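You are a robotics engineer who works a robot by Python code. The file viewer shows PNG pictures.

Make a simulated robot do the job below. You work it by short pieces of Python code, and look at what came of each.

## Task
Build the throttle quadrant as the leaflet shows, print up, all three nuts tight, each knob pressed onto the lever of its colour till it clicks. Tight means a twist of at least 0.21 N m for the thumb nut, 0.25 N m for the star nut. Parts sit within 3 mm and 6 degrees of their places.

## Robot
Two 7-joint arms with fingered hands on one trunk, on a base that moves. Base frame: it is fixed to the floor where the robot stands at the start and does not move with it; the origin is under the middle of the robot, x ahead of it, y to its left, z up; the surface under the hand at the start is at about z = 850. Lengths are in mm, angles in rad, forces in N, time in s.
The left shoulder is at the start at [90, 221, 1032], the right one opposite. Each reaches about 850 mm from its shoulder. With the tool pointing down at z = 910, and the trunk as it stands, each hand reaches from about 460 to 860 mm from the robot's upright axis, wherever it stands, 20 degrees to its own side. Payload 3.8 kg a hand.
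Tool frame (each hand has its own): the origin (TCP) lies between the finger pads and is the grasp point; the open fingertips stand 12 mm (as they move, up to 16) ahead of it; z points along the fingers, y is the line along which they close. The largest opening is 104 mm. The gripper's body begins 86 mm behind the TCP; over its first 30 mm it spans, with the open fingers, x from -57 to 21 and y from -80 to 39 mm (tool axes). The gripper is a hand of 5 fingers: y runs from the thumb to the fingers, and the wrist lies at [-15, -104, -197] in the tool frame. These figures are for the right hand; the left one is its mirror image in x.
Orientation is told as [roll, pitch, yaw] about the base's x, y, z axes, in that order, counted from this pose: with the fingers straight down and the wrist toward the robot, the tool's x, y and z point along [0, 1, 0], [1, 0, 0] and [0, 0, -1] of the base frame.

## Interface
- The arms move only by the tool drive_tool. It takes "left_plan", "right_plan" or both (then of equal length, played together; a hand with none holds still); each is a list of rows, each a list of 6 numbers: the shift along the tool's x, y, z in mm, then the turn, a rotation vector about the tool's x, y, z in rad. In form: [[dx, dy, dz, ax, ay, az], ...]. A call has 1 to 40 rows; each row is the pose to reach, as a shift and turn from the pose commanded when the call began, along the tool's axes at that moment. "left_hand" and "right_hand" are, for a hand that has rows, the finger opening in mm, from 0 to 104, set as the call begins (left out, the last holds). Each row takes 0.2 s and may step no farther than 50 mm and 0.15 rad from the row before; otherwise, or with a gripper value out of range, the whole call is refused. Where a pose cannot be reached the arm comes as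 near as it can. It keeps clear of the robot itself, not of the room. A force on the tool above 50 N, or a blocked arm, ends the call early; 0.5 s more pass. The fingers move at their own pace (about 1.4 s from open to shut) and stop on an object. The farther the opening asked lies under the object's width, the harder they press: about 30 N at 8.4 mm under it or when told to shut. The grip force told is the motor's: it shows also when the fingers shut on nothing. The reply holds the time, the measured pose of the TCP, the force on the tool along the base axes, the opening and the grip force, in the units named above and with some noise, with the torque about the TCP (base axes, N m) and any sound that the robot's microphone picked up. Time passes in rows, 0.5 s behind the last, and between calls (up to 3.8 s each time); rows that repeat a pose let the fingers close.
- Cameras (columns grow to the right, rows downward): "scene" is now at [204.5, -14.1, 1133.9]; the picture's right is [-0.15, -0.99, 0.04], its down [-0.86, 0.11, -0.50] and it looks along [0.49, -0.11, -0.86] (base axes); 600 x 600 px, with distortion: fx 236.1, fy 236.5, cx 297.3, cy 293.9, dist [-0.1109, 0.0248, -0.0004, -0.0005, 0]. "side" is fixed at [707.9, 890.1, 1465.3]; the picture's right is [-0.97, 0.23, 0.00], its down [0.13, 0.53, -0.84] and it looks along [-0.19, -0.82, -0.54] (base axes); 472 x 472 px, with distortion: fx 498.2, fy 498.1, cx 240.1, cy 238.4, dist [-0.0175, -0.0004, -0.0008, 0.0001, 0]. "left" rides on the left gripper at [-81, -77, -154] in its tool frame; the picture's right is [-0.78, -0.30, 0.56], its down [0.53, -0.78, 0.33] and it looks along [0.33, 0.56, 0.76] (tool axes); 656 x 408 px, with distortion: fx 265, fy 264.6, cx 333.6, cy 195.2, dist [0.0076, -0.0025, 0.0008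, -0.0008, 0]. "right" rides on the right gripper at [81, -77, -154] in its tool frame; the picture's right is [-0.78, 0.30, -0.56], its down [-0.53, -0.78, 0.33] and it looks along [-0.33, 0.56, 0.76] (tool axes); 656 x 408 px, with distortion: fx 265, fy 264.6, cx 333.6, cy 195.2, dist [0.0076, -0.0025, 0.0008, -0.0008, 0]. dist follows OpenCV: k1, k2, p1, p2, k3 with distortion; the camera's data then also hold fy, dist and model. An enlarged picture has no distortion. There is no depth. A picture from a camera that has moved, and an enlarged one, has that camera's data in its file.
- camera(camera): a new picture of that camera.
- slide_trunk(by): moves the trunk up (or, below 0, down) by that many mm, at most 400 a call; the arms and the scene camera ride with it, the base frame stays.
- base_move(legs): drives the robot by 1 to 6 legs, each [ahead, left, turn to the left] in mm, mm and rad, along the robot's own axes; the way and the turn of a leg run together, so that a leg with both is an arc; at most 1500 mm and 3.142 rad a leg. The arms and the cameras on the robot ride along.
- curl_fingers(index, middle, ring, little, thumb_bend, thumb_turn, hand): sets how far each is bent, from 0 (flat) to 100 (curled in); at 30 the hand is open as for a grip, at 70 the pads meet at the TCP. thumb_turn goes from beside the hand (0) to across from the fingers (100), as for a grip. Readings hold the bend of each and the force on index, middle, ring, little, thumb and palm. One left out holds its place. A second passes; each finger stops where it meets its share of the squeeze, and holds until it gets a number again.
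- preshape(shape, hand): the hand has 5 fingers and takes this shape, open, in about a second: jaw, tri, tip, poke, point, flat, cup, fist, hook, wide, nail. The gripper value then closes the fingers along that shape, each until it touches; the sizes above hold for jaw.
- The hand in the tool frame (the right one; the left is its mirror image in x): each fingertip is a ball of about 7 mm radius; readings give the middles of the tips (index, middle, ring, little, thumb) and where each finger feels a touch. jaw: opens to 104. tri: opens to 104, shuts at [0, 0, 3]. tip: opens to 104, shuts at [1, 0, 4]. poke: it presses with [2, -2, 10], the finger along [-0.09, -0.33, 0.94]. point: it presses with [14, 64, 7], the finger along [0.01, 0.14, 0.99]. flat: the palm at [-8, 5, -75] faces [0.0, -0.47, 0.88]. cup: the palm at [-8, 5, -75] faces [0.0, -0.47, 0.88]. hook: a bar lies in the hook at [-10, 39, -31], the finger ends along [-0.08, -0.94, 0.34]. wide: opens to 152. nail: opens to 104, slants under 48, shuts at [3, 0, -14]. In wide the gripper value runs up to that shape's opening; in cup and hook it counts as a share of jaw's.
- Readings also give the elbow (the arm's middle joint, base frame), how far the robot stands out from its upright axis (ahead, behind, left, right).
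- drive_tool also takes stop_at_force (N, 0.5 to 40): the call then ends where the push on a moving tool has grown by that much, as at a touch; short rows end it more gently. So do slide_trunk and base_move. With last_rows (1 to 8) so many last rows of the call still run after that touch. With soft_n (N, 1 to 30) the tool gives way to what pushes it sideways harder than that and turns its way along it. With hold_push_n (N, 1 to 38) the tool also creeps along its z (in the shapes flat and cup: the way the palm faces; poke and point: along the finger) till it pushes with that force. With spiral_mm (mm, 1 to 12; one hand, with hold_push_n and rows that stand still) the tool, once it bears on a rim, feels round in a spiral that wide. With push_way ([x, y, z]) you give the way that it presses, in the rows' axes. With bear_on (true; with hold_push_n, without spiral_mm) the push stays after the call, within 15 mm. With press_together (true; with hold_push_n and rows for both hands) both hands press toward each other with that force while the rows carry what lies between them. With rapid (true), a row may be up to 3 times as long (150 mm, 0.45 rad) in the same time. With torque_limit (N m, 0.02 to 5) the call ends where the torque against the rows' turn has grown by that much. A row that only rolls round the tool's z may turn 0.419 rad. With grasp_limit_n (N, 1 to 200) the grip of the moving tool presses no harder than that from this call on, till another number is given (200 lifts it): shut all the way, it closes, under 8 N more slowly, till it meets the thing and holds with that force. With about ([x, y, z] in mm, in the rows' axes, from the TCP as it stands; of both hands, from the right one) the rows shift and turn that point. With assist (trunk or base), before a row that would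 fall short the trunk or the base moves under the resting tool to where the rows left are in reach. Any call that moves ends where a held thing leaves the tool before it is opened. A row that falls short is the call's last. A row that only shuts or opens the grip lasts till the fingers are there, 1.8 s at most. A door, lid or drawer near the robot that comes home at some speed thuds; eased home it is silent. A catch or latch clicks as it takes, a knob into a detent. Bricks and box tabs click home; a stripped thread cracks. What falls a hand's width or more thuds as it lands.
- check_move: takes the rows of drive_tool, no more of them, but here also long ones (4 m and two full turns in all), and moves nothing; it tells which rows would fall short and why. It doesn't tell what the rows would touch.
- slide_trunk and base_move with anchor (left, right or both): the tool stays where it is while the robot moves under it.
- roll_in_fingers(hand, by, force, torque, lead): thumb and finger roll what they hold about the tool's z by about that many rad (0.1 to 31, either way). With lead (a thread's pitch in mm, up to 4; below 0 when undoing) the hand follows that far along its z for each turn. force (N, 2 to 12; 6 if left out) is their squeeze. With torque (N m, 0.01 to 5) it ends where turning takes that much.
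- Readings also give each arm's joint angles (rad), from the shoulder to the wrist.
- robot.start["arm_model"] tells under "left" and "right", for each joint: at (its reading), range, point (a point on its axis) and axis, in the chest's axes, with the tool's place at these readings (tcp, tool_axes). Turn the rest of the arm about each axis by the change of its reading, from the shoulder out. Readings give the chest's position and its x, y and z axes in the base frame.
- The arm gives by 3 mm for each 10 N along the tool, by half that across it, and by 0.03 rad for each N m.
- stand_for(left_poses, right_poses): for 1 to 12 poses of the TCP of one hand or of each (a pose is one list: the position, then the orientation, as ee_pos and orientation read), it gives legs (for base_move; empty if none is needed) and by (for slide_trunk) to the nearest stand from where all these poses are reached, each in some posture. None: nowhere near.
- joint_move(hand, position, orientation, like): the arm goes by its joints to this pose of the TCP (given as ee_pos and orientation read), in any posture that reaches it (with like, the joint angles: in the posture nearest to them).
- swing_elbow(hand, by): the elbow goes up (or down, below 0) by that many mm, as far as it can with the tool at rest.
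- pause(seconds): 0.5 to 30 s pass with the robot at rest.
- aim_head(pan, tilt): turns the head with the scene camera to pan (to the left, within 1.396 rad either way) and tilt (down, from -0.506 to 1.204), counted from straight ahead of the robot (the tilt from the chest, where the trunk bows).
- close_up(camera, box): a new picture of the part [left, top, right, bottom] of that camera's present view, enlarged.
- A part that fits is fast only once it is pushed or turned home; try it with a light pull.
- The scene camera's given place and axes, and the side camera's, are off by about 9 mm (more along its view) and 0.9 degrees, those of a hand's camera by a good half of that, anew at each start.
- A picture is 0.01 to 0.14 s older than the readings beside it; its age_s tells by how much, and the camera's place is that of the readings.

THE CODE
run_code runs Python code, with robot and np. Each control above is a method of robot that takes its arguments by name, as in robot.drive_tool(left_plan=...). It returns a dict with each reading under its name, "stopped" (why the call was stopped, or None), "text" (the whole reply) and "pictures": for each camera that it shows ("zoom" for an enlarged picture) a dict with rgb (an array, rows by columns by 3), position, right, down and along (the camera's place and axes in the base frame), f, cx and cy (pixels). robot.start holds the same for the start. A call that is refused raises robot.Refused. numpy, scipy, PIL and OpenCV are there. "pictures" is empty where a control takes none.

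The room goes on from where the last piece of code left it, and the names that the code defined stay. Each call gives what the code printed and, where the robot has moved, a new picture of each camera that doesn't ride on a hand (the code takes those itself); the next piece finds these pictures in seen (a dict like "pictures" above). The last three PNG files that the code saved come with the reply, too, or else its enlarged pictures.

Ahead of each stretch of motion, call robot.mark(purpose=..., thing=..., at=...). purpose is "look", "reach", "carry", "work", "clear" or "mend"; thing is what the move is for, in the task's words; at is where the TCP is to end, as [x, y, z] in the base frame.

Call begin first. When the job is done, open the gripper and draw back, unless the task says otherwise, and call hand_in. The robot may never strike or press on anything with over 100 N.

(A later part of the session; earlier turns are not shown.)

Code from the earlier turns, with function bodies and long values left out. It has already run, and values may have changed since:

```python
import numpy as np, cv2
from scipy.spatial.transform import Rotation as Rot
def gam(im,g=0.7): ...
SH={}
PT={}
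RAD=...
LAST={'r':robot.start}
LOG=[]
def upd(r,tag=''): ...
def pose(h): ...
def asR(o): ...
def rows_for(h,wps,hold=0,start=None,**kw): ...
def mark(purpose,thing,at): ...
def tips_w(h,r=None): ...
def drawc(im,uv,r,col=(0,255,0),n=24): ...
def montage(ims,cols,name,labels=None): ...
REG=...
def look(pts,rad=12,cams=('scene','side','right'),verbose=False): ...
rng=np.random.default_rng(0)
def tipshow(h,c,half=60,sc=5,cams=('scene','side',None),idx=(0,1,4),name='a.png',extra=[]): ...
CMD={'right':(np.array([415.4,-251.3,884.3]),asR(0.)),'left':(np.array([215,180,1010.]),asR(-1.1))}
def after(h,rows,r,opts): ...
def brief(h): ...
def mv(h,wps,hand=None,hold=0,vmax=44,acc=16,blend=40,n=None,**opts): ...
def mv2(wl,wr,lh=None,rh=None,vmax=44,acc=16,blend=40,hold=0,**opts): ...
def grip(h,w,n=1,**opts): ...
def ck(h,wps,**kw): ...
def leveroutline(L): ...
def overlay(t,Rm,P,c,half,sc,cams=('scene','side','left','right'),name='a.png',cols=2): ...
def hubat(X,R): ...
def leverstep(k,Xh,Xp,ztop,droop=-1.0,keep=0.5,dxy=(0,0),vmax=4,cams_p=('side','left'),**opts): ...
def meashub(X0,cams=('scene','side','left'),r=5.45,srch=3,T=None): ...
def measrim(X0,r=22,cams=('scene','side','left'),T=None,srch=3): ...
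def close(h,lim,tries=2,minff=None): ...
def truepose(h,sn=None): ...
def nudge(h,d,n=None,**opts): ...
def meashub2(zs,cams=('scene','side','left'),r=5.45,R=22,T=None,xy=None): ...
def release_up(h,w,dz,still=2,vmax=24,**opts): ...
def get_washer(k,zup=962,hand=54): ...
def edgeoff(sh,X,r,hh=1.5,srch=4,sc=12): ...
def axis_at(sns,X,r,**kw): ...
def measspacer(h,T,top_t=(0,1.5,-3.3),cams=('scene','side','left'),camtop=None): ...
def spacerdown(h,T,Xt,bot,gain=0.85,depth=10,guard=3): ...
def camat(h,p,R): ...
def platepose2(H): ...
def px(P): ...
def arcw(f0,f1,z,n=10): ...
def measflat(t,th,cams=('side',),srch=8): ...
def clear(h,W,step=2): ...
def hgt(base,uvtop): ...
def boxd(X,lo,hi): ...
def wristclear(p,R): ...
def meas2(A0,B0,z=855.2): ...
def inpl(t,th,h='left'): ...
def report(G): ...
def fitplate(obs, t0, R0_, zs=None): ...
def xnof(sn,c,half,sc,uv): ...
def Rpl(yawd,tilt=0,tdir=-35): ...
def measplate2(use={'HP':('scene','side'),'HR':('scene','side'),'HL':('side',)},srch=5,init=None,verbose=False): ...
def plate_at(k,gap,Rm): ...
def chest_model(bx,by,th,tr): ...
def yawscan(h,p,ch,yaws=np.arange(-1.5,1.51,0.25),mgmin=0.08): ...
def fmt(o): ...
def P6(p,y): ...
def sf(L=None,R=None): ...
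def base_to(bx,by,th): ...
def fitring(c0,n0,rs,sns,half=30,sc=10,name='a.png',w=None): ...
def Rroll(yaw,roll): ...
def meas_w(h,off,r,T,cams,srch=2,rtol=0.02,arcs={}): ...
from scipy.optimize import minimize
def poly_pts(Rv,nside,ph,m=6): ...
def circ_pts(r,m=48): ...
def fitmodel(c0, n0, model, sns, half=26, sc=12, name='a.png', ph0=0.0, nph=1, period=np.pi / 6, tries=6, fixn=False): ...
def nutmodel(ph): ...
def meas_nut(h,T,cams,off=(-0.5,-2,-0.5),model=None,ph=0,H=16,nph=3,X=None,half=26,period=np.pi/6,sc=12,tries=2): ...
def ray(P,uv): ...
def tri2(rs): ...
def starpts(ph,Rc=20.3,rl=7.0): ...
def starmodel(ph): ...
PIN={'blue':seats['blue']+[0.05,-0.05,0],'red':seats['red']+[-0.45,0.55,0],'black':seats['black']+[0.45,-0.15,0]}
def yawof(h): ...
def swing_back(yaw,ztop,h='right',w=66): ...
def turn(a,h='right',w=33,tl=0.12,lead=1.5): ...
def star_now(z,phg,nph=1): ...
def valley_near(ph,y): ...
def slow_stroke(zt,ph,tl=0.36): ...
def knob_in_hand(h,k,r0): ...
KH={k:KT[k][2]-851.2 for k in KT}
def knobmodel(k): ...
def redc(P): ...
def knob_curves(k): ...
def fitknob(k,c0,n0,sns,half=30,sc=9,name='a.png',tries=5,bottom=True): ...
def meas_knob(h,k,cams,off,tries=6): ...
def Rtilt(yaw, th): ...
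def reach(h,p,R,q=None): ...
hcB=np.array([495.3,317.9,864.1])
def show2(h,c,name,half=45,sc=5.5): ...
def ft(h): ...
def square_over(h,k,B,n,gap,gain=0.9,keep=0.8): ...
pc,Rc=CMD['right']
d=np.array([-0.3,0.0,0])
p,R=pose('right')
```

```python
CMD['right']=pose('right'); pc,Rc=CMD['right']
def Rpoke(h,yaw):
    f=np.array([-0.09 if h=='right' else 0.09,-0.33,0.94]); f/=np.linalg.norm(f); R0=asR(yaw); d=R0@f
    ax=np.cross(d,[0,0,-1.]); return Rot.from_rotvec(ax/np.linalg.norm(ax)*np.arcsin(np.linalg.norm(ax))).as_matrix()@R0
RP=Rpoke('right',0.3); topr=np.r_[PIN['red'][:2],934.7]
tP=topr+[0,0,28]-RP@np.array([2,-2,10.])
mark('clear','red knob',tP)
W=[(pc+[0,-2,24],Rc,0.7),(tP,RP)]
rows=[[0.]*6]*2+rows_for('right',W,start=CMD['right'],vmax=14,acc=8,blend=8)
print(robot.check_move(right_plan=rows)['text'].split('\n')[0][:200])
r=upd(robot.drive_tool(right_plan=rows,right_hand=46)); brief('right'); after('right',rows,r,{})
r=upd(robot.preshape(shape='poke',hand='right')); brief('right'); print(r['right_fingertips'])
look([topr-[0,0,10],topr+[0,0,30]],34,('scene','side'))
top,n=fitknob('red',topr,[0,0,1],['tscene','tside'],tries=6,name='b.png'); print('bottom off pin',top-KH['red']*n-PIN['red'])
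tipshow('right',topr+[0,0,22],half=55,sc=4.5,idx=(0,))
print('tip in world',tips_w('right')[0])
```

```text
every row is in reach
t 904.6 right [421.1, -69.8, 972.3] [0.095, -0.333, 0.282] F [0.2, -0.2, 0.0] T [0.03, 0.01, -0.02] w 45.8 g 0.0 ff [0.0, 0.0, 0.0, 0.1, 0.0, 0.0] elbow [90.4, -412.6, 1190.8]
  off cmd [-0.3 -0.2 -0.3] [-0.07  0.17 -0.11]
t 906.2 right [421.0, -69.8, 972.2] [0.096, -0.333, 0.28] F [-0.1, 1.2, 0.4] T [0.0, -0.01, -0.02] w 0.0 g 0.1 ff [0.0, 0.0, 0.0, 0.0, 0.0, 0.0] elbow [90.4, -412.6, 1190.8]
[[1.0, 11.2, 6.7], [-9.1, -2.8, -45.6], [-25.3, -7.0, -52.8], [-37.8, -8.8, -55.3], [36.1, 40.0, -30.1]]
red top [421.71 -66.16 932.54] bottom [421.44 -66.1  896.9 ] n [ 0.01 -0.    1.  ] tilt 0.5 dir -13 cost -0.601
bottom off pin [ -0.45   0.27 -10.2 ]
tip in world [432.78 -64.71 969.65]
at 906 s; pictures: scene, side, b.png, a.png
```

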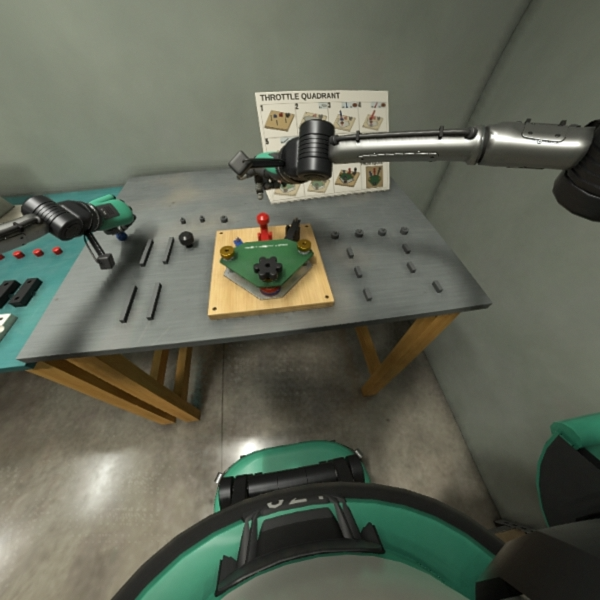

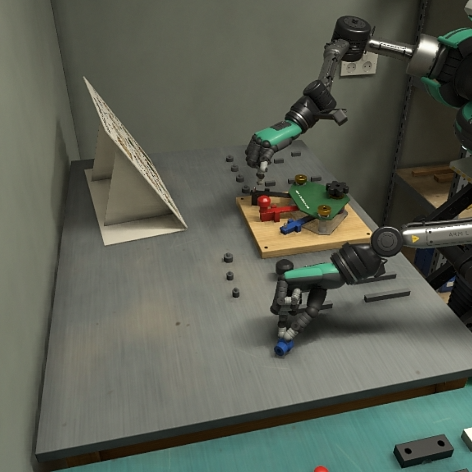

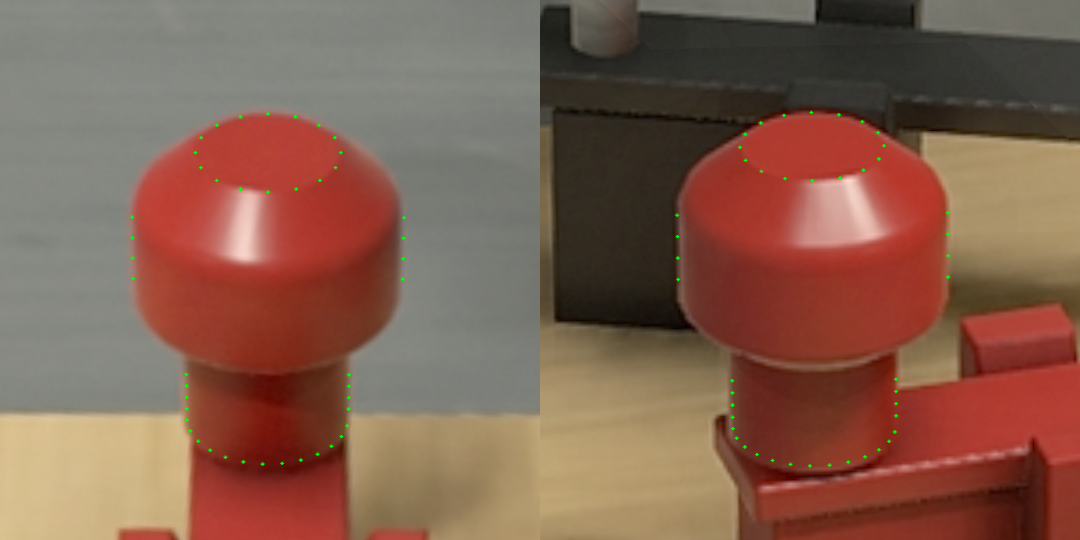

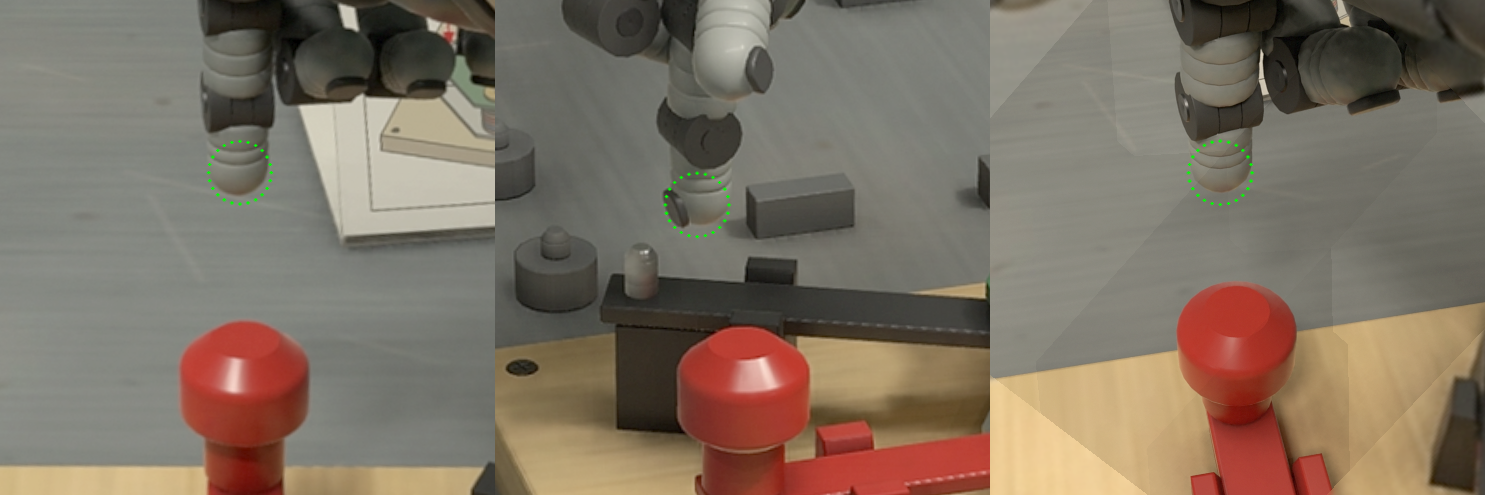

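```python
p,R=pose('right'); Xp=p+R@np.array([2,-2,10.])
tipshow('right',Xp+[0,0,8],half=55,sc=4.5,idx=(0,),extra=[Xp])
```

```text
at 906 s; pictures: a.png
```

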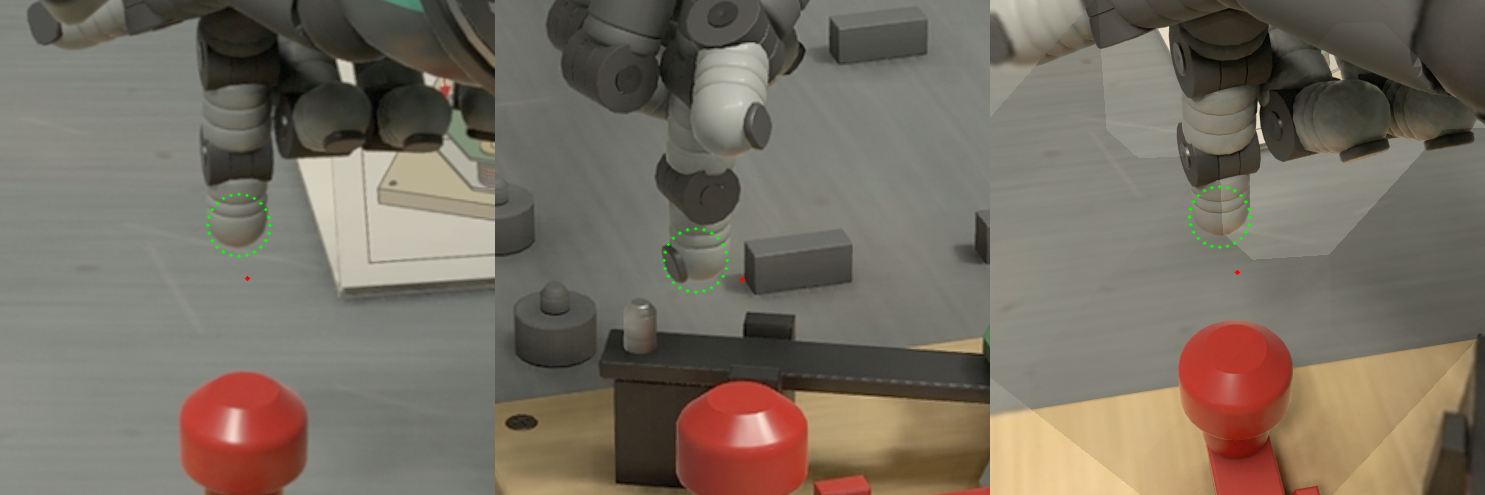

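```python
topr=np.array([421.7,-66.2,932.5]); tP=topr+[0,0,9]-RP@np.array([2,-2,10.])
mark('reach','red knob',tP)
mv('right',[(tP,RP)],vmax=8,acc=5,stop_at_force=3); print(LAST['r']['right_fingertips'],LAST['r']['right_bend'])
p,R=pose('right'); Xp=p+R@np.array([2,-2,10.])
tipshow('right',Xp+[0,0,8],half=55,sc=4.5,idx=(0,),extra=[Xp]); print('tip in world',tips_w('right')[0])
```

```text
t 907.8 right [419.4, -69.5, 950.8] [0.096, -0.333, 0.282] F [0.1, 0.1, -0.1] T [-0.01, -0.05, -0.02] w 0.0 g 0.1 ff [0.0, 0.0, 0.1, 0.0, 0.0, 0.0] elbow [96.7, -412.2, 1180.5]
  off cmd [-1.8 -0.1 -0.6] [-0.02  0.18 -0.09]
[[3.5, -8.4, -0.5], [-8.8, -3.5, -47.2], [-24.7, -6.3, -55.0], [-37.1, -9.0, -60.9], [15.7, 8.2, -38.5]] [74.0, 93.0, 95.0, 96.0, 100.0, 86.0]
tip in world [410.56 -68.48 948.84]
at 908 s; pictures: scene, side, a.png
```

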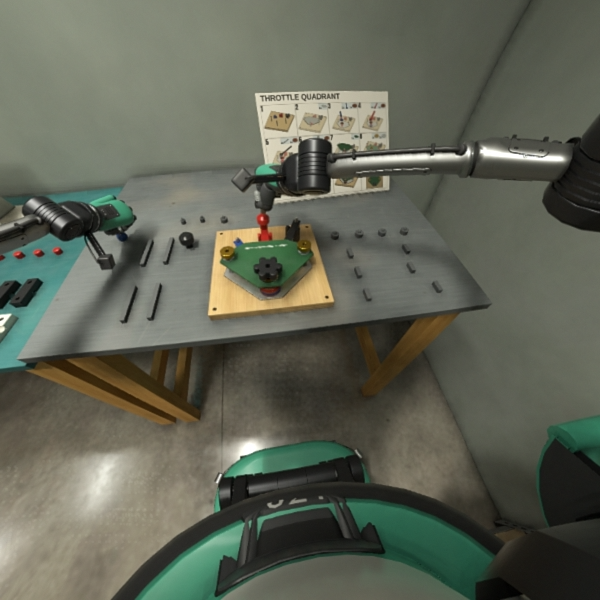

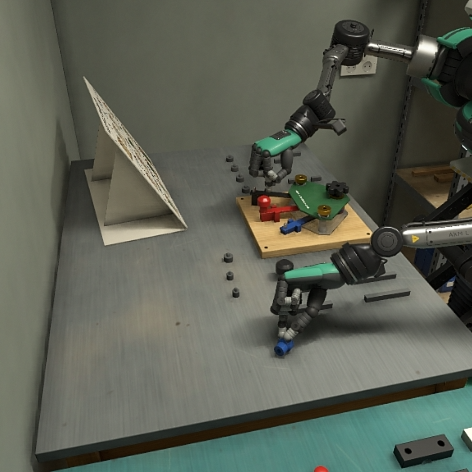

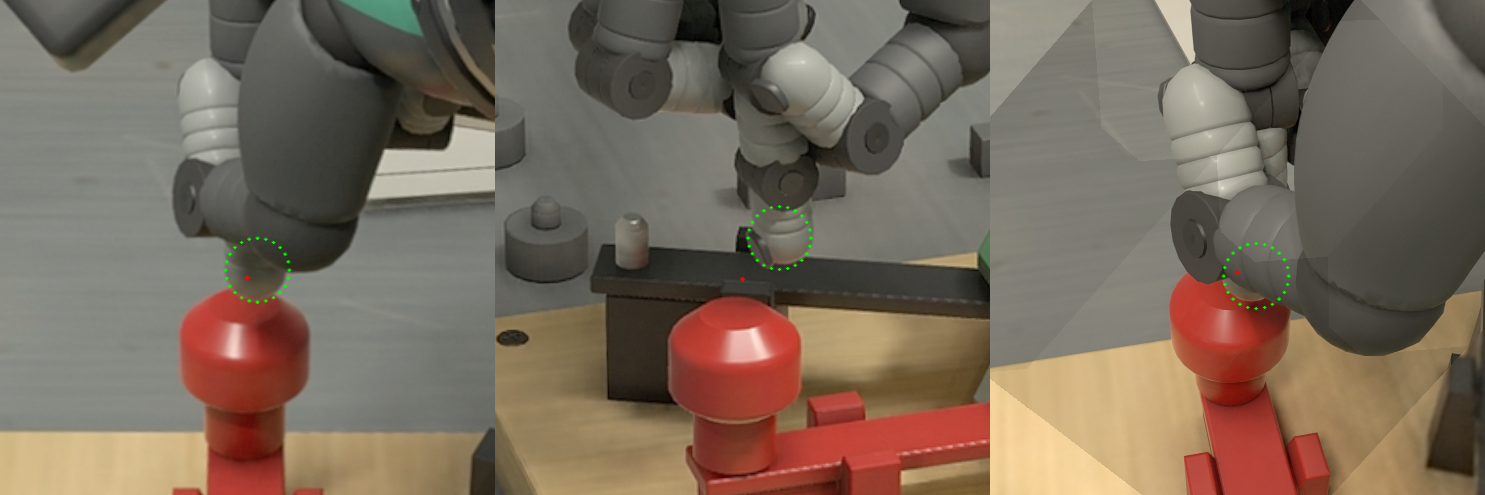

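```python
r=upd(robot.pause(seconds=0.6)); print(r['right_fingertips'],r['right_bend'],r['right_finger forces']); print('tip in world',tips_w('right')[0])
p,R=pose('right'); Xp=p+R@np.array([2,-2,10.])
tipshow('right',Xp+[0,0,8],half=55,sc=4.5,idx=(0,),extra=[Xp],cams=('scene','side'))
```

```text
[[3.5, -8.4, -0.5], [-8.8, -3.5, -47.2], [-24.7, -6.3, -55.0], [-37.1, -9.0, -60.9], [15.7, 8.2, -38.5]] [74.0, 93.0, 95.0, 96.0, 100.0, 86.0] [0.0, 0.1, 0.0, 0.1, 0.0, 0.0]
tip in world [410.66 -68.58 949.14]
at 908 s; pictures: scene, side, a.png
```

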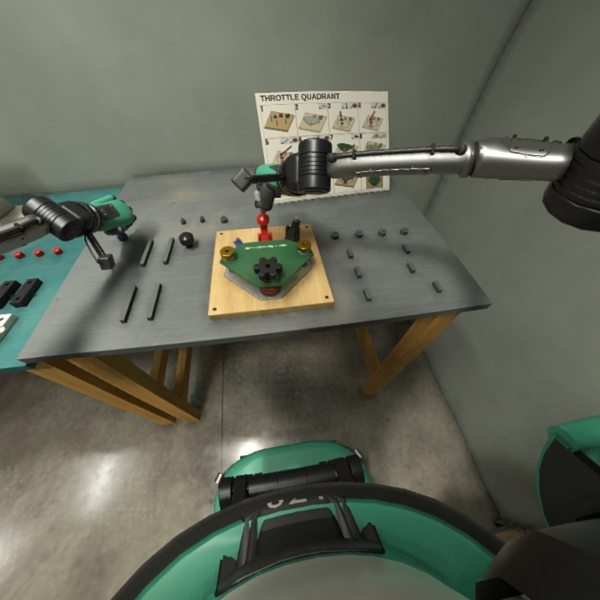

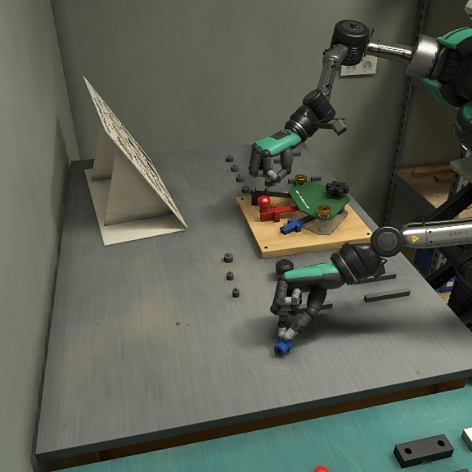

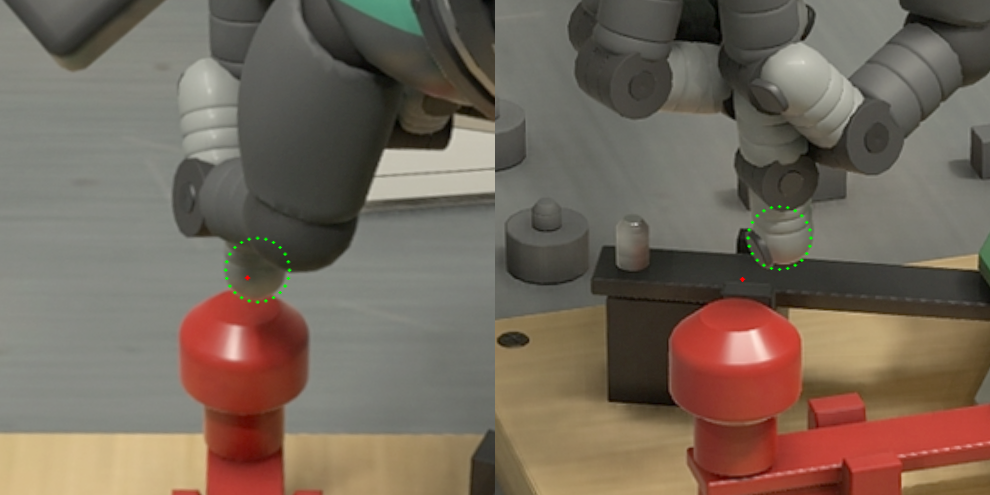

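```python
pc,Rc=CMD['right']; tw=tips_w('right')[0]; d=np.r_[topr[:2]-tw[:2],0]; d[:2]+=0.4*(pose('right')[0]-pc)[:2]
mark('work','red knob',pc+d+[0,0,-14])
mv('right',[(pc+d+[0,0,-5],Rc)],vmax=6,acc=4,stop_at_force=4); print('tip in world',tips_w('right')[0])
pc,Rc=CMD['right']
if np.linalg.norm(tips_w('right')[0][:2]-topr[:2])<2.5:
    mv('right',[(pc+[0,0,-18],Rc)],vmax=1.8,acc=2,stop_at_force=14); print('tip in world',tips_w('right')[0],LAST['r']['right_fingertips'][0],LAST['r'].get('right_touch'))
look([topr-[0,0,10],topr+[0,0,20]],34,('scene','side'))
top,n=fitknob('red',topr-[0,0,1],[0,0,1],['tscene','tside'],tries=6,name='b.png'); print('bottom off pin',top-KH['red']*n-PIN['red'])
tipshow('right',topr+[0,0,8],half=55,sc=4.5,idx=(0,),cams=('scene','side'))
```

```text
t 909.4 right [429.7, -68.5, 948.4] [0.094, -0.331, 0.283] F [0.4, 0.4, -0.1] T [0.02, -0.03, 0.01] w 0.0 g 0.0 ff [0.0, 0.0, 0.1, 0.0, 0.0, 0.0] elbow [100.2, -408.0, 1176.7]
  off cmd [-1.9 -1.4  2. ] [-0.16  0.26 -0.07]
tip in world [420.85 -67.49 946.45]
t 912.2 right [430.3, -67.2, 939.0] [0.097, -0.341, 0.284] F [-0.6, 0.9, 2.4] T [0.05, -0.05, -0.02] w 0.0 g 0.1 ff [2.0, 0.0, 0.0, 0.1, 0.1, 0.0] elbow [98.2, -405.3, 1168.8]
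  STOPPED: stopped in row 11 (right hand): the force on the tool changed by as much as was asked; the commanded pose now lies on the row's line, as far along as the tool got
  > heard: snap
  > stopped in row 11 (right hand): the force on the tool changed by as much as was asked; the commanded pose now lies on the row's line, as far along as the tool got
  (cmd reset; off [-1.3 -0.1 10.6] )
tip in world [424.98 -65.22 936.56] [3.3, -5.1, 1.1] [[1.4, -3.5, 8.3], None, None, None, None]
red top [422.06 -66.28 930.88] bottom [421.69 -65.99 895.24] n [ 0.01 -0.01  1.  ] tilt 0.7 dir -39 cost -0.597
bottom off pin [ -0.19   0.38 -11.86]
at 912 s; pictures: scene, side, b.png, a.png
```

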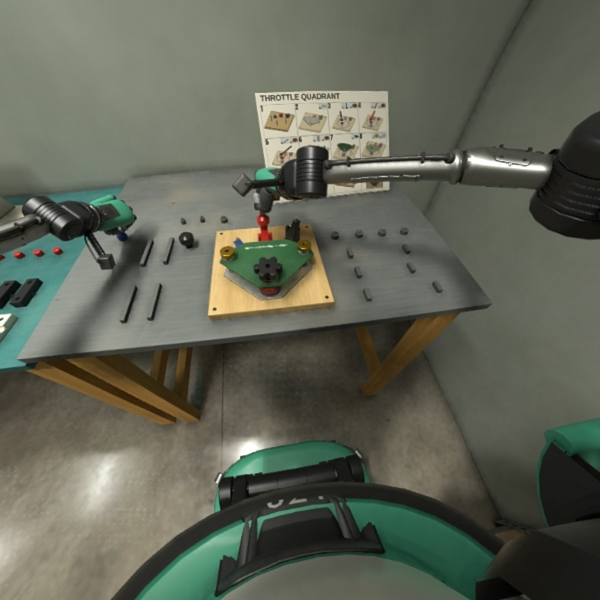

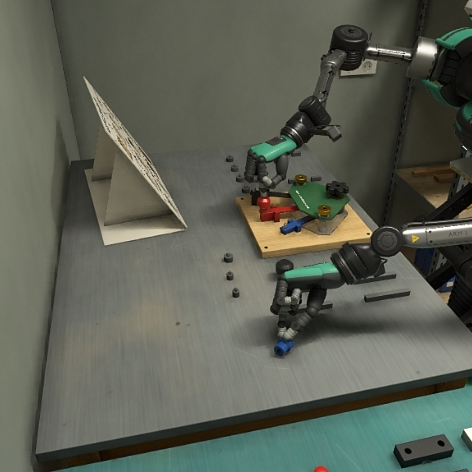

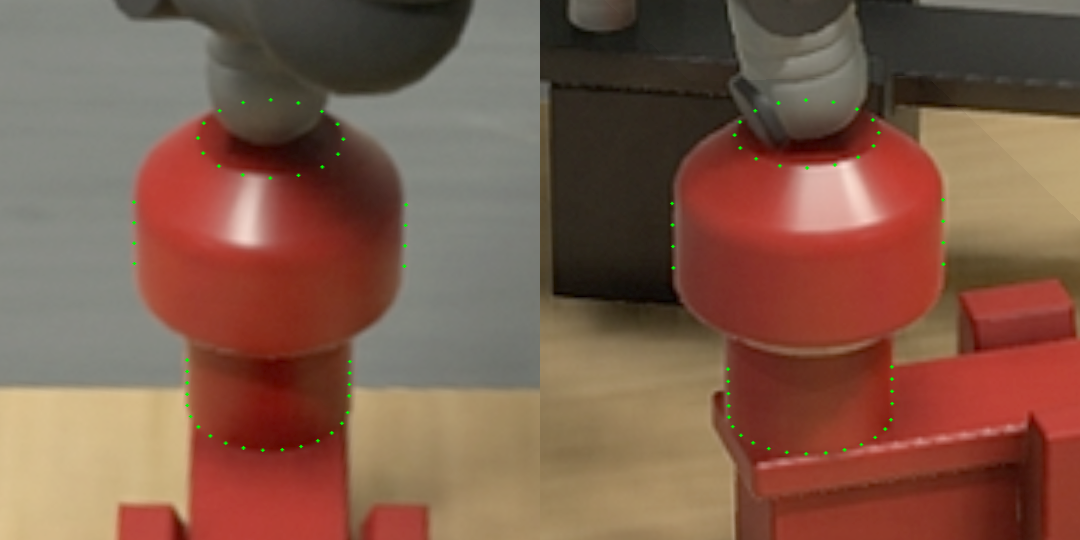

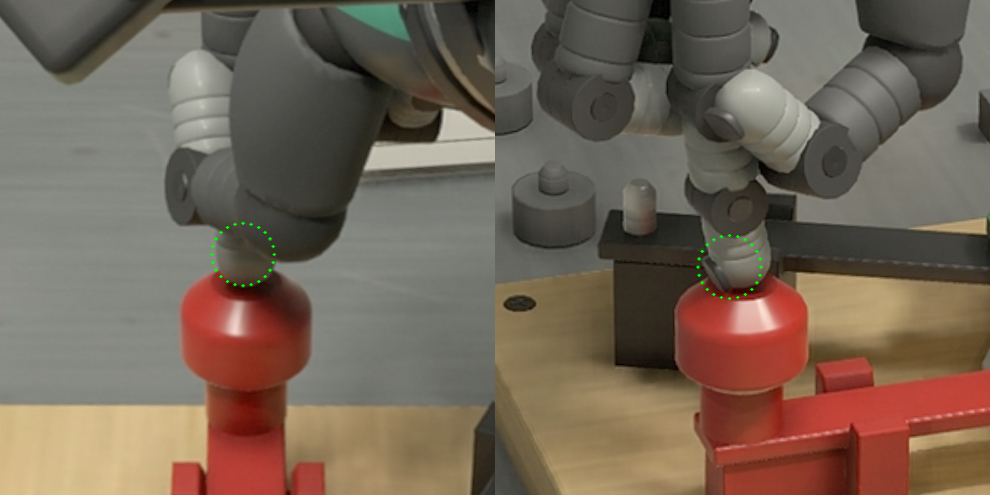

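```python
pcR,RcR=CMD['right']; CMD['left']=pose('left'); pcL,RcL=CMD['left']
mark('clear','red knob',[410,-340,1000])
mv2([(pcL+[0,0,2.0],RcL)],[(pcR+[0,-3,35],RcR,0.7),(np.array([410,-340,1000.]),RcR)],lh=42,vmax=36,acc=10,blend=20)
look([hcB],36,('scene','side','left'))
topB,nB=fitknob('blue',hcB+11.5*np.array([-0.72,-0.69,-0.05]),[-0.72,-0.69,-0.05],['tscene','tside'],tries=10)
hcB=topB-11.5*nB; print('head centre',hcB); p,R=pose('left'); print('in tool',R.T@(hcB-p),'axis in tool',R.T@nB)
```

```text
t 915.1 left [494.7, 316.9, 881.6] [0.806, -0.005, -0.804] F [0.2, 0.7, 0.4] T [0.0, 0.05, 0.03] w 41.1 g 0.0 ff [0.0, 0.0, 0.0, 0.0, 0.0, 0.1] elbow [15.0, 380.7, 1098.8]
  off cmd [ 0.5  1.6 -2.9] [-0.04  0.04 -0.  ]
t 915.1 right [411.2, -338.6, 999.1] [0.099, -0.339, 0.283] F [-1.1, -0.6, -0.2] T [0.02, -0.01, -0.01] w 0.0 g 0.1 ff [0.0, 0.0, 0.0, 0.0, 0.0, 0.1] elbow [-37.9, -544.3, 1176.5]
  off cmd [ 1.2  1.4 -0.9] [ 0.07  0.14 -0.02]
blue top [487.84 307.58 862.18] bottom [513.15 329.43 865.92] n [-0.75 -0.65 -0.11] tilt 96.4 dir -139 cost -0.650
head centre [496.49 315.05 863.46]
in tool [-13.09   2.48  12.57] axis in tool [-0.77 -0.05 -0.64]
at 915 s; pictures: scene, side, a.png
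```

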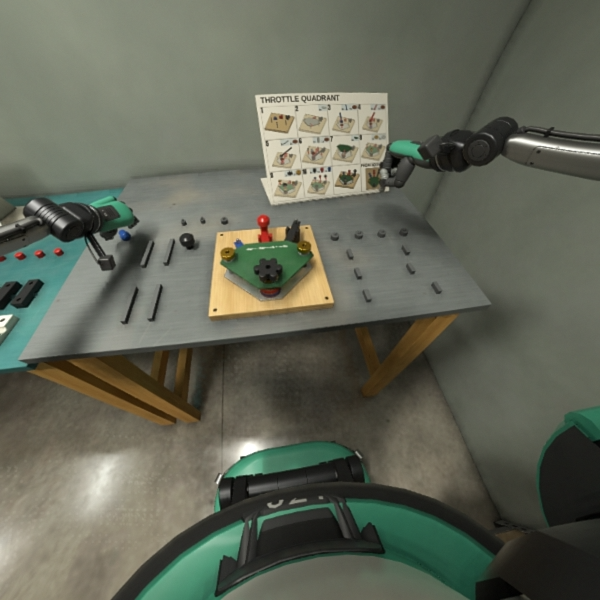

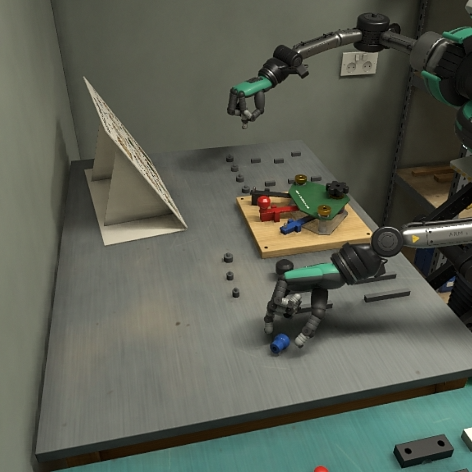

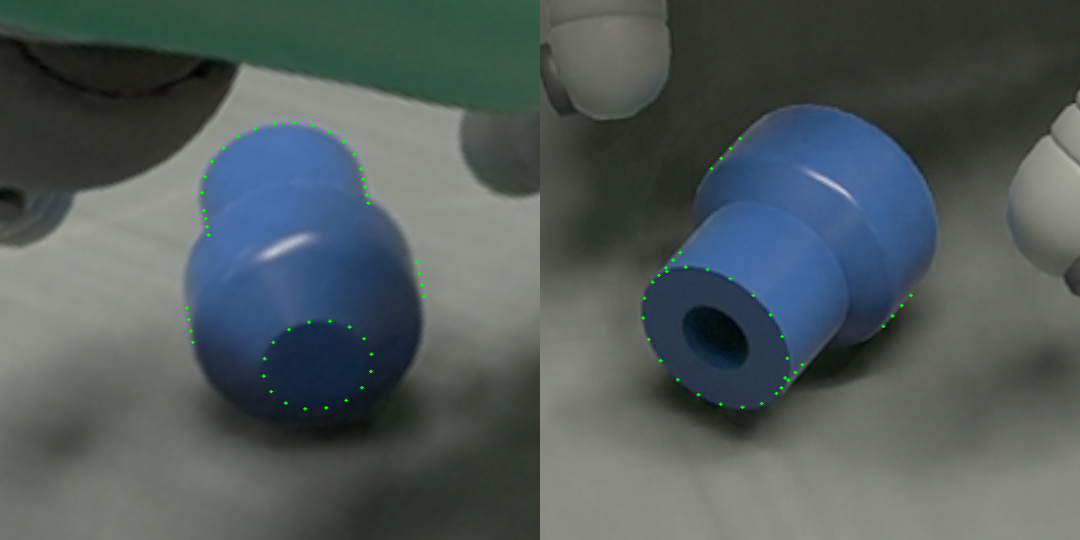

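```python
PT['redtop']=np.array([421.9,-66.2,930.8]); RAD['redtop']=7.95
PT['nutRon']=np.array([305.9,-145.15,931.7]); RAD['nutRon']=4.3
PT['nutLon']=np.array([306.8,12.8,931.8]); RAD['nutLon']=4.3
PT['staron']=np.array([244.3,-65.85,940.0]); RAD['staron']=5.3
CMD['left']=pose('left')
RBp=Rtilt(np.radians(-139+90),np.radians(-47))
gp=topB-13.5*nB; tBp=gp+[0,0,-0.8]-RBp@np.array([0,-0.8,3.4])
mark('mend','blue knob',tBp)
mv('left',[(tBp,RBp)],hand=36,vmax=6,acc=4,stop_at_force=3)
look([gp],40,('scene','side','left'))
def fitball(X0,sns,r=6.6,name='c.png'):
    V=[]
    for sn in sns:
        im,topx,_=SH[sn].facing(X0,14,14); f=cv2.GaussianBlur(np.log(im.astype(np.float32)+12),(0,0),2.0); V.append((im,topx,cv2.Sobel(f,cv2.CV_32F,1,0)/8,cv2.Sobel(f,cv2.CV_32F,0,1)/8))
    a=np.linspace(0,2*np.pi,72,endpoint=False); U=np.c_[np.cos(a),np.sin(a)]
    def cost(X):
        s=0
        for im,topx,gx,gy in V:
            u=(np.array(topx(X))+U*r*14).astype(np.float32)
            GX=cv2.remap(gx,u[None,:,0],u[None,:,1],cv2.INTER_LINEAR)[0]; GY=cv2.remap(gy,u[None,:,0],u[None,:,1],cv2.INTER_LINEAR)[0]
            s+=np.sqrt(np.linalg.norm(GX*U[:,:1]+GY*U[:,1:],axis=1)+0.002).mean()
        return -s
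    best=min((minimize(cost,w,method='Nelder-Mead',options=dict(initial_simplex=np.vstack([w,w+0.8*np.eye(3)]),xatol=0.03,fatol=1e-5)) for w in [X0]+[X0+rng.normal(0,1.0,3) for _ in range(6)]),key=lambda o:o.fun)
    ims=[]
    for im,topx,_,_ in V:
        im=gam(im).copy(); drawc(im,topx(best.x),r*14); ims.append(im)
    return best.x,ims
T=tips_w('left'); ims=[]
for i in(0,4):
    X,im=fitball(T[i],['tscene','tside','tleft']); ims+=im; d=X-topB
    up=np.array([0,0,1.])-nB[2]*nB; up/=np.linalg.norm(up)
    print(i,'real',X.round(1),'reading',T[i].round(1),'axial from top %.1f above axis %.1f lateral %.1f'%(-d@nB,d@up,d@np.cross(up,nB)))
montage(ims,3,'a.png')
```

```text
t 916.5 left [497.6, 313.2, 867.8] [0.825, -0.001, -0.854] F [-0.4, 0.1, 0.0] T [0.03, -0.02, 0.01] w 36.1 g 0.1 ff [0.1, 0.0, 0.0, 0.0, 0.0, 0.0] elbow [17.9, 380.2, 1092.4]
  off cmd [ 1.  -0.9  2.6] [ 0.13 -0.24  0.07]
0 real [514.  296.4 867. ] reading [516.7 296.3 865.8] axial from top 13.0 above axis 3.4 lateral 25.6
4 real [481.1 333.5 866.8] reading [481.6 333.4 865.7] axial from top 12.3 above axis 3.3 lateral -24.0
at 917 s; pictures: scene, side, a.png
```

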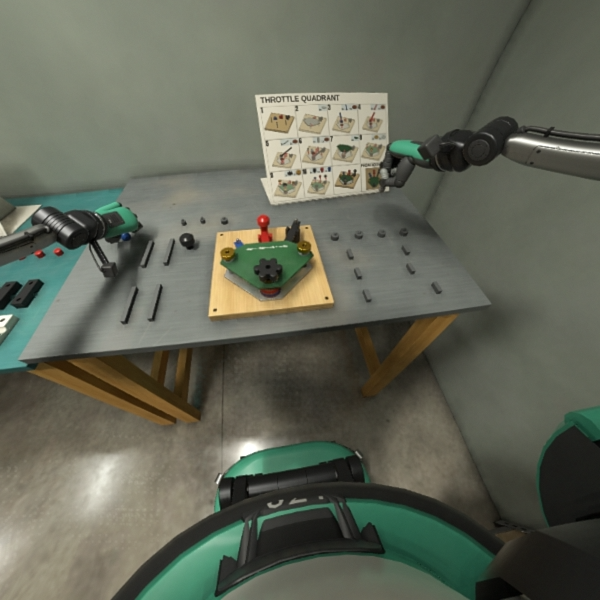

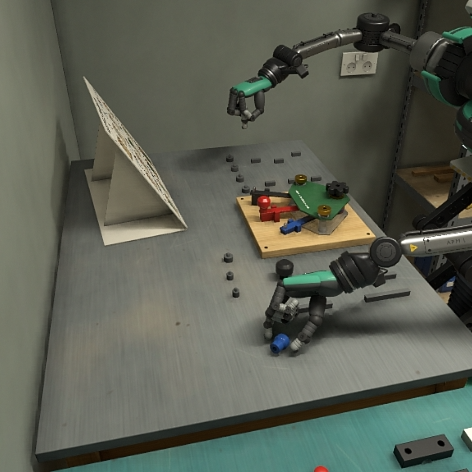

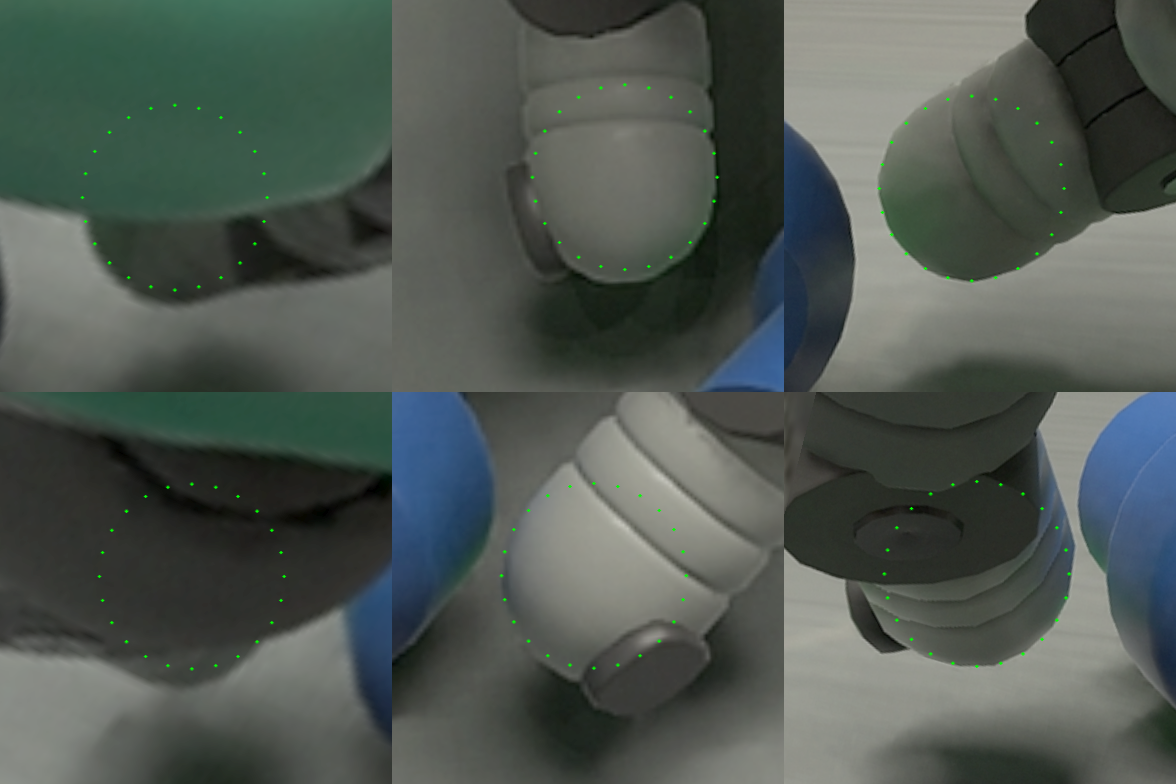

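```python
nudge('left',np.r_[-0.8*nB[:2],-3.0],stop_at_force=3)
look([gp],40,('scene','side','left'))
T=tips_w('left'); ims=[]
for i in(0,4):
    X,im=fitball(T[i],['tscene','tside']); ims+=im; d=X-topB
    print(i,'real',X.round(1),'reading',T[i].round(1),'axial from top %.1f above axis %.1f lateral %.1f'%(-d@nB,d@up,d@np.cross(up,nB)))
ims+=[gam(SH[s].facing(gp,39,5)[0]) for s in('tside','tleft')]
montage(ims,3,'a.png')
pc,Rc=CMD['left']; p,R=pose('left'); aT=R.T@nB; print('axis in tool',aT)
th2=np.arctan2(-aT[0],-aT[2]); RBq=Rtilt(-0.3,th2)
v=RBq@aT; Q=Rot.from_rotvec(np.cross(v,[0,0,1.])).as_matrix(); RBq=Q@RBq; print('th2',np.degrees(th2),RBq@aT)
tBq=PIN['blue']+[0,0,5.5+KH['blue']-13.5]-RBq@np.array([0,-2.0,3.4]); print(tBq)
WL=[(pc+[-2,-3,26],Rtilt(-0.8,np.radians(-40)),0.8),(np.array([460,190,950.]),Rtilt(-0.5,np.radians(12))),(tBq+[4,30,26],Rtilt(-0.32,np.radians(45))),(tBq+[0,0,10],RBq),(tBq,RBq,0.7)]
clear('left',WL,2); _=ck('left',WL)
```

```text
t 917.6 left [498.0, 313.7, 864.5] [0.825, -0.001, -0.854] F [0.5, -0.3, 0.8] T [-0.02, 0.0, 0.01] w 36.1 g 0.1 ff [0.1, 0.1, 0.0, 0.1, 0.0, 0.0] elbow [15.1, 379.1, 1095.4]
  off cmd [ 0.8 -0.9  2.3] [ 0.13 -0.24  0.07]
0 real [515.  297.3 862.2] reading [517.1 296.8 862.5] axial from top 13.8 above axis -1.5 lateral 25.5
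4 real [481.7 334.6 862. ] reading [482.  333.9 862.4] axial from top 12.9 above axis -1.6 lateral -24.5
axis in tool [-0.76 -0.   -0.65]
th2 49.11273993368384 [-0.  0.  1.]
[393.65   0.18 924.96]
0 tcp [497. 314. 867.] wrist [ 330.  305. 1015.] cam [321. 261. 917.] err 0.0 mg 0.95 elbow [  19.  379. 1095.]
2 tcp [492. 301. 894.] wrist [ 345.  302. 1062.] cam [328. 244. 972.] err 0.0 mg 1.02 elbow [  26.  374. 1105.]
4 tcp [482. 266. 912.] wrist [ 362.  293. 1098.] cam [ 337.  217. 1025.] err 0.0 mg 1.13 elbow [  40.  362. 1108.]
6 tcp [472. 230. 929.] wrist [ 379.  290. 1124.] cam [ 351.  198. 1073.] err 0.0 mg 1.04 elbow [  54.  346. 1109.]
8 tcp [461. 193. 946.] wrist [ 392.  287. 1137.] cam [ 366.  185. 1111.] err 0.0 mg 0.91 elbow [  66.  331. 1108.]
10 tcp [436. 128. 950.] wrist [ 380.  260. 1122.] cam [ 360.  153. 1123.] err 0.0 mg 0.94 elbow [  60.  335. 1090.]
12 tcp [407.  55. 951.] wrist [ 356.  220. 1092.] cam [ 346.  116. 1120.] err 0.0 mg 1.03 elbow [  49.  340. 1065.]
14 tcp [394.   1. 933.] wrist [ 342.  183. 1051.] cam [ 340.   84. 1095.] err 0.0 mg 1.03 elbow [  47.  330. 1038.]
15 tcp [394.   0. 925.] wrist [ 342.  182. 1043.] cam [ 340.   83. 1087.] err 0.0 mg 1.03 elbow [  46.  328. 1033.]
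[ 1.22  0.71 -1.07  1.37  1.83 -0.81  0.29]
16 rows: every row is in reach
at 918 s; pictures: scene, side, a.png
```

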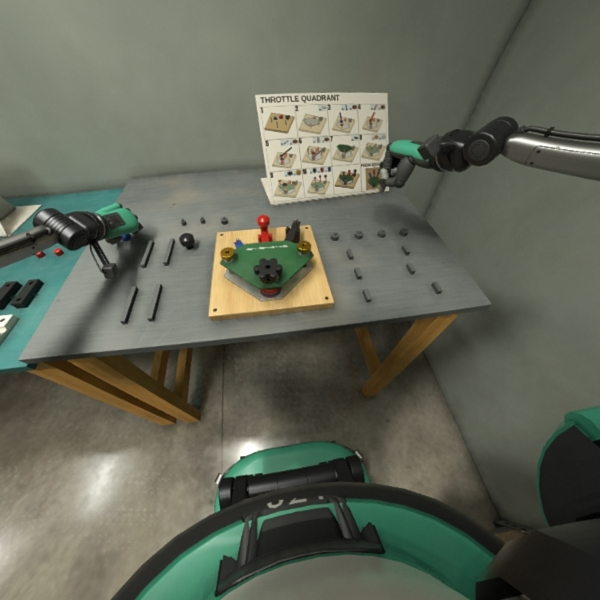

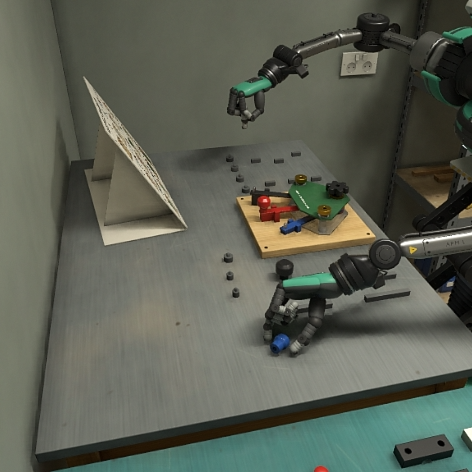

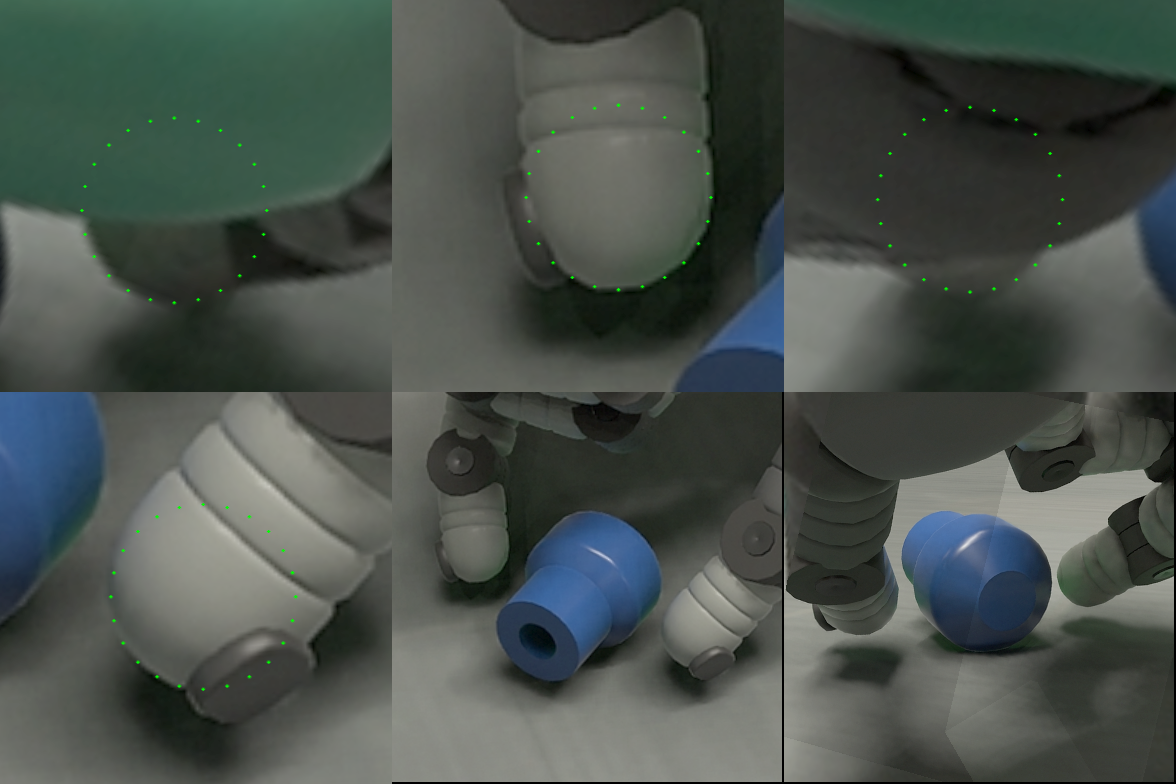

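```python
r=grip('left',0,n=1,grasp_limit_n=3)
if r['left_finger forces'][4]>1.2 and r['left_finger forces'][0]>1.2 and r['left_gripper_width']>21:
    CMD['left']=pose('left'); pc,Rc=CMD['left']
    WL[0]=(pc+[-2,-3,26],WL[0][1],0.8)
    mark('carry','blue knob',tBq)
    mv('left',WL,blend=20); ft('left')
    REG['left']=['FR','redtop','nutRon','staron','nutLon']
    p,R=pose('left'); X=p+R@(np.array([0,-2,3.4])+13.5*aT)
    look([X-[0,0,8],X-[0,0,30]],28,('scene','side','left'),verbose=True)
    montage([gam(SH['t'+c_].facing(X-[0,0,24],36,7)[0]) for c_ in('scene','side','left')],3,'a.png')
```

```text
t 919.0 left [497.9, 313.8, 864.4] [0.825, -0.001, -0.854] F [0.15, 0.09, 0.1] T [0.0, 0.01, 0.02] w 21.1 g 3.5 ff [3.0, 0.0, 0.0, 0.1, 3.0, 0.1] elbow [15.1, 379.1, 1095.4]
  off cmd [ 0.7 -0.8  2.2] [ 0.13 -0.24  0.07]
   tips [[0.5, 16.5, 4.4], [8.3, -2.5, -51.1], [24.9, -7.3, -58.4], [35.8, -7.7, -64.4], [0.2, -19.8, 3.0]] touch [[0.3, 13.0, 3.8], None, None, None, [-0.2, -14.2, 2.7]]
t 922.8 left [393.6, 2.3, 925.0] [-0.862, 0.009, -0.302] F [0.4, 0.1, -0.2] T [0.0, -0.01, 0.02] w 20.8 g 3.2 ff [2.9, 0.0, 0.0, 0.0, 2.9, 0.0] elbow [54.3, 336.8, 1069.7]
  off cmd [-0.1  2.1  0. ] [-0.19  0.31 -0.11]
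    left tips [0.5, 16.5, 4.4] [0.2, -19.8, 3.0] touch [[-0.1, 11.7, 3.7], [-0.2, -14.1, 3.2]]
tscene err [0.34 0.04 0.28] [0.03 0.   0.01] {'FR': (0.4, 0.1), 'NL': (0.5, 0.1), 'NR': (0.4, 0.1), 'FL': (0.6, 0.1)}
tleft err [ 0.57 -0.47 -0.14] [-0.03  0.04 -0.11] {'FR': (1.9, 2.5), 'redtop': (0.8, 0.1), 'nutRon': (1.6, 0.4), 'staron': (1.1, 0.2), 'nutLon': (1.0, 0.1)}
at 923 s; pictures: scene, side, a.png
```

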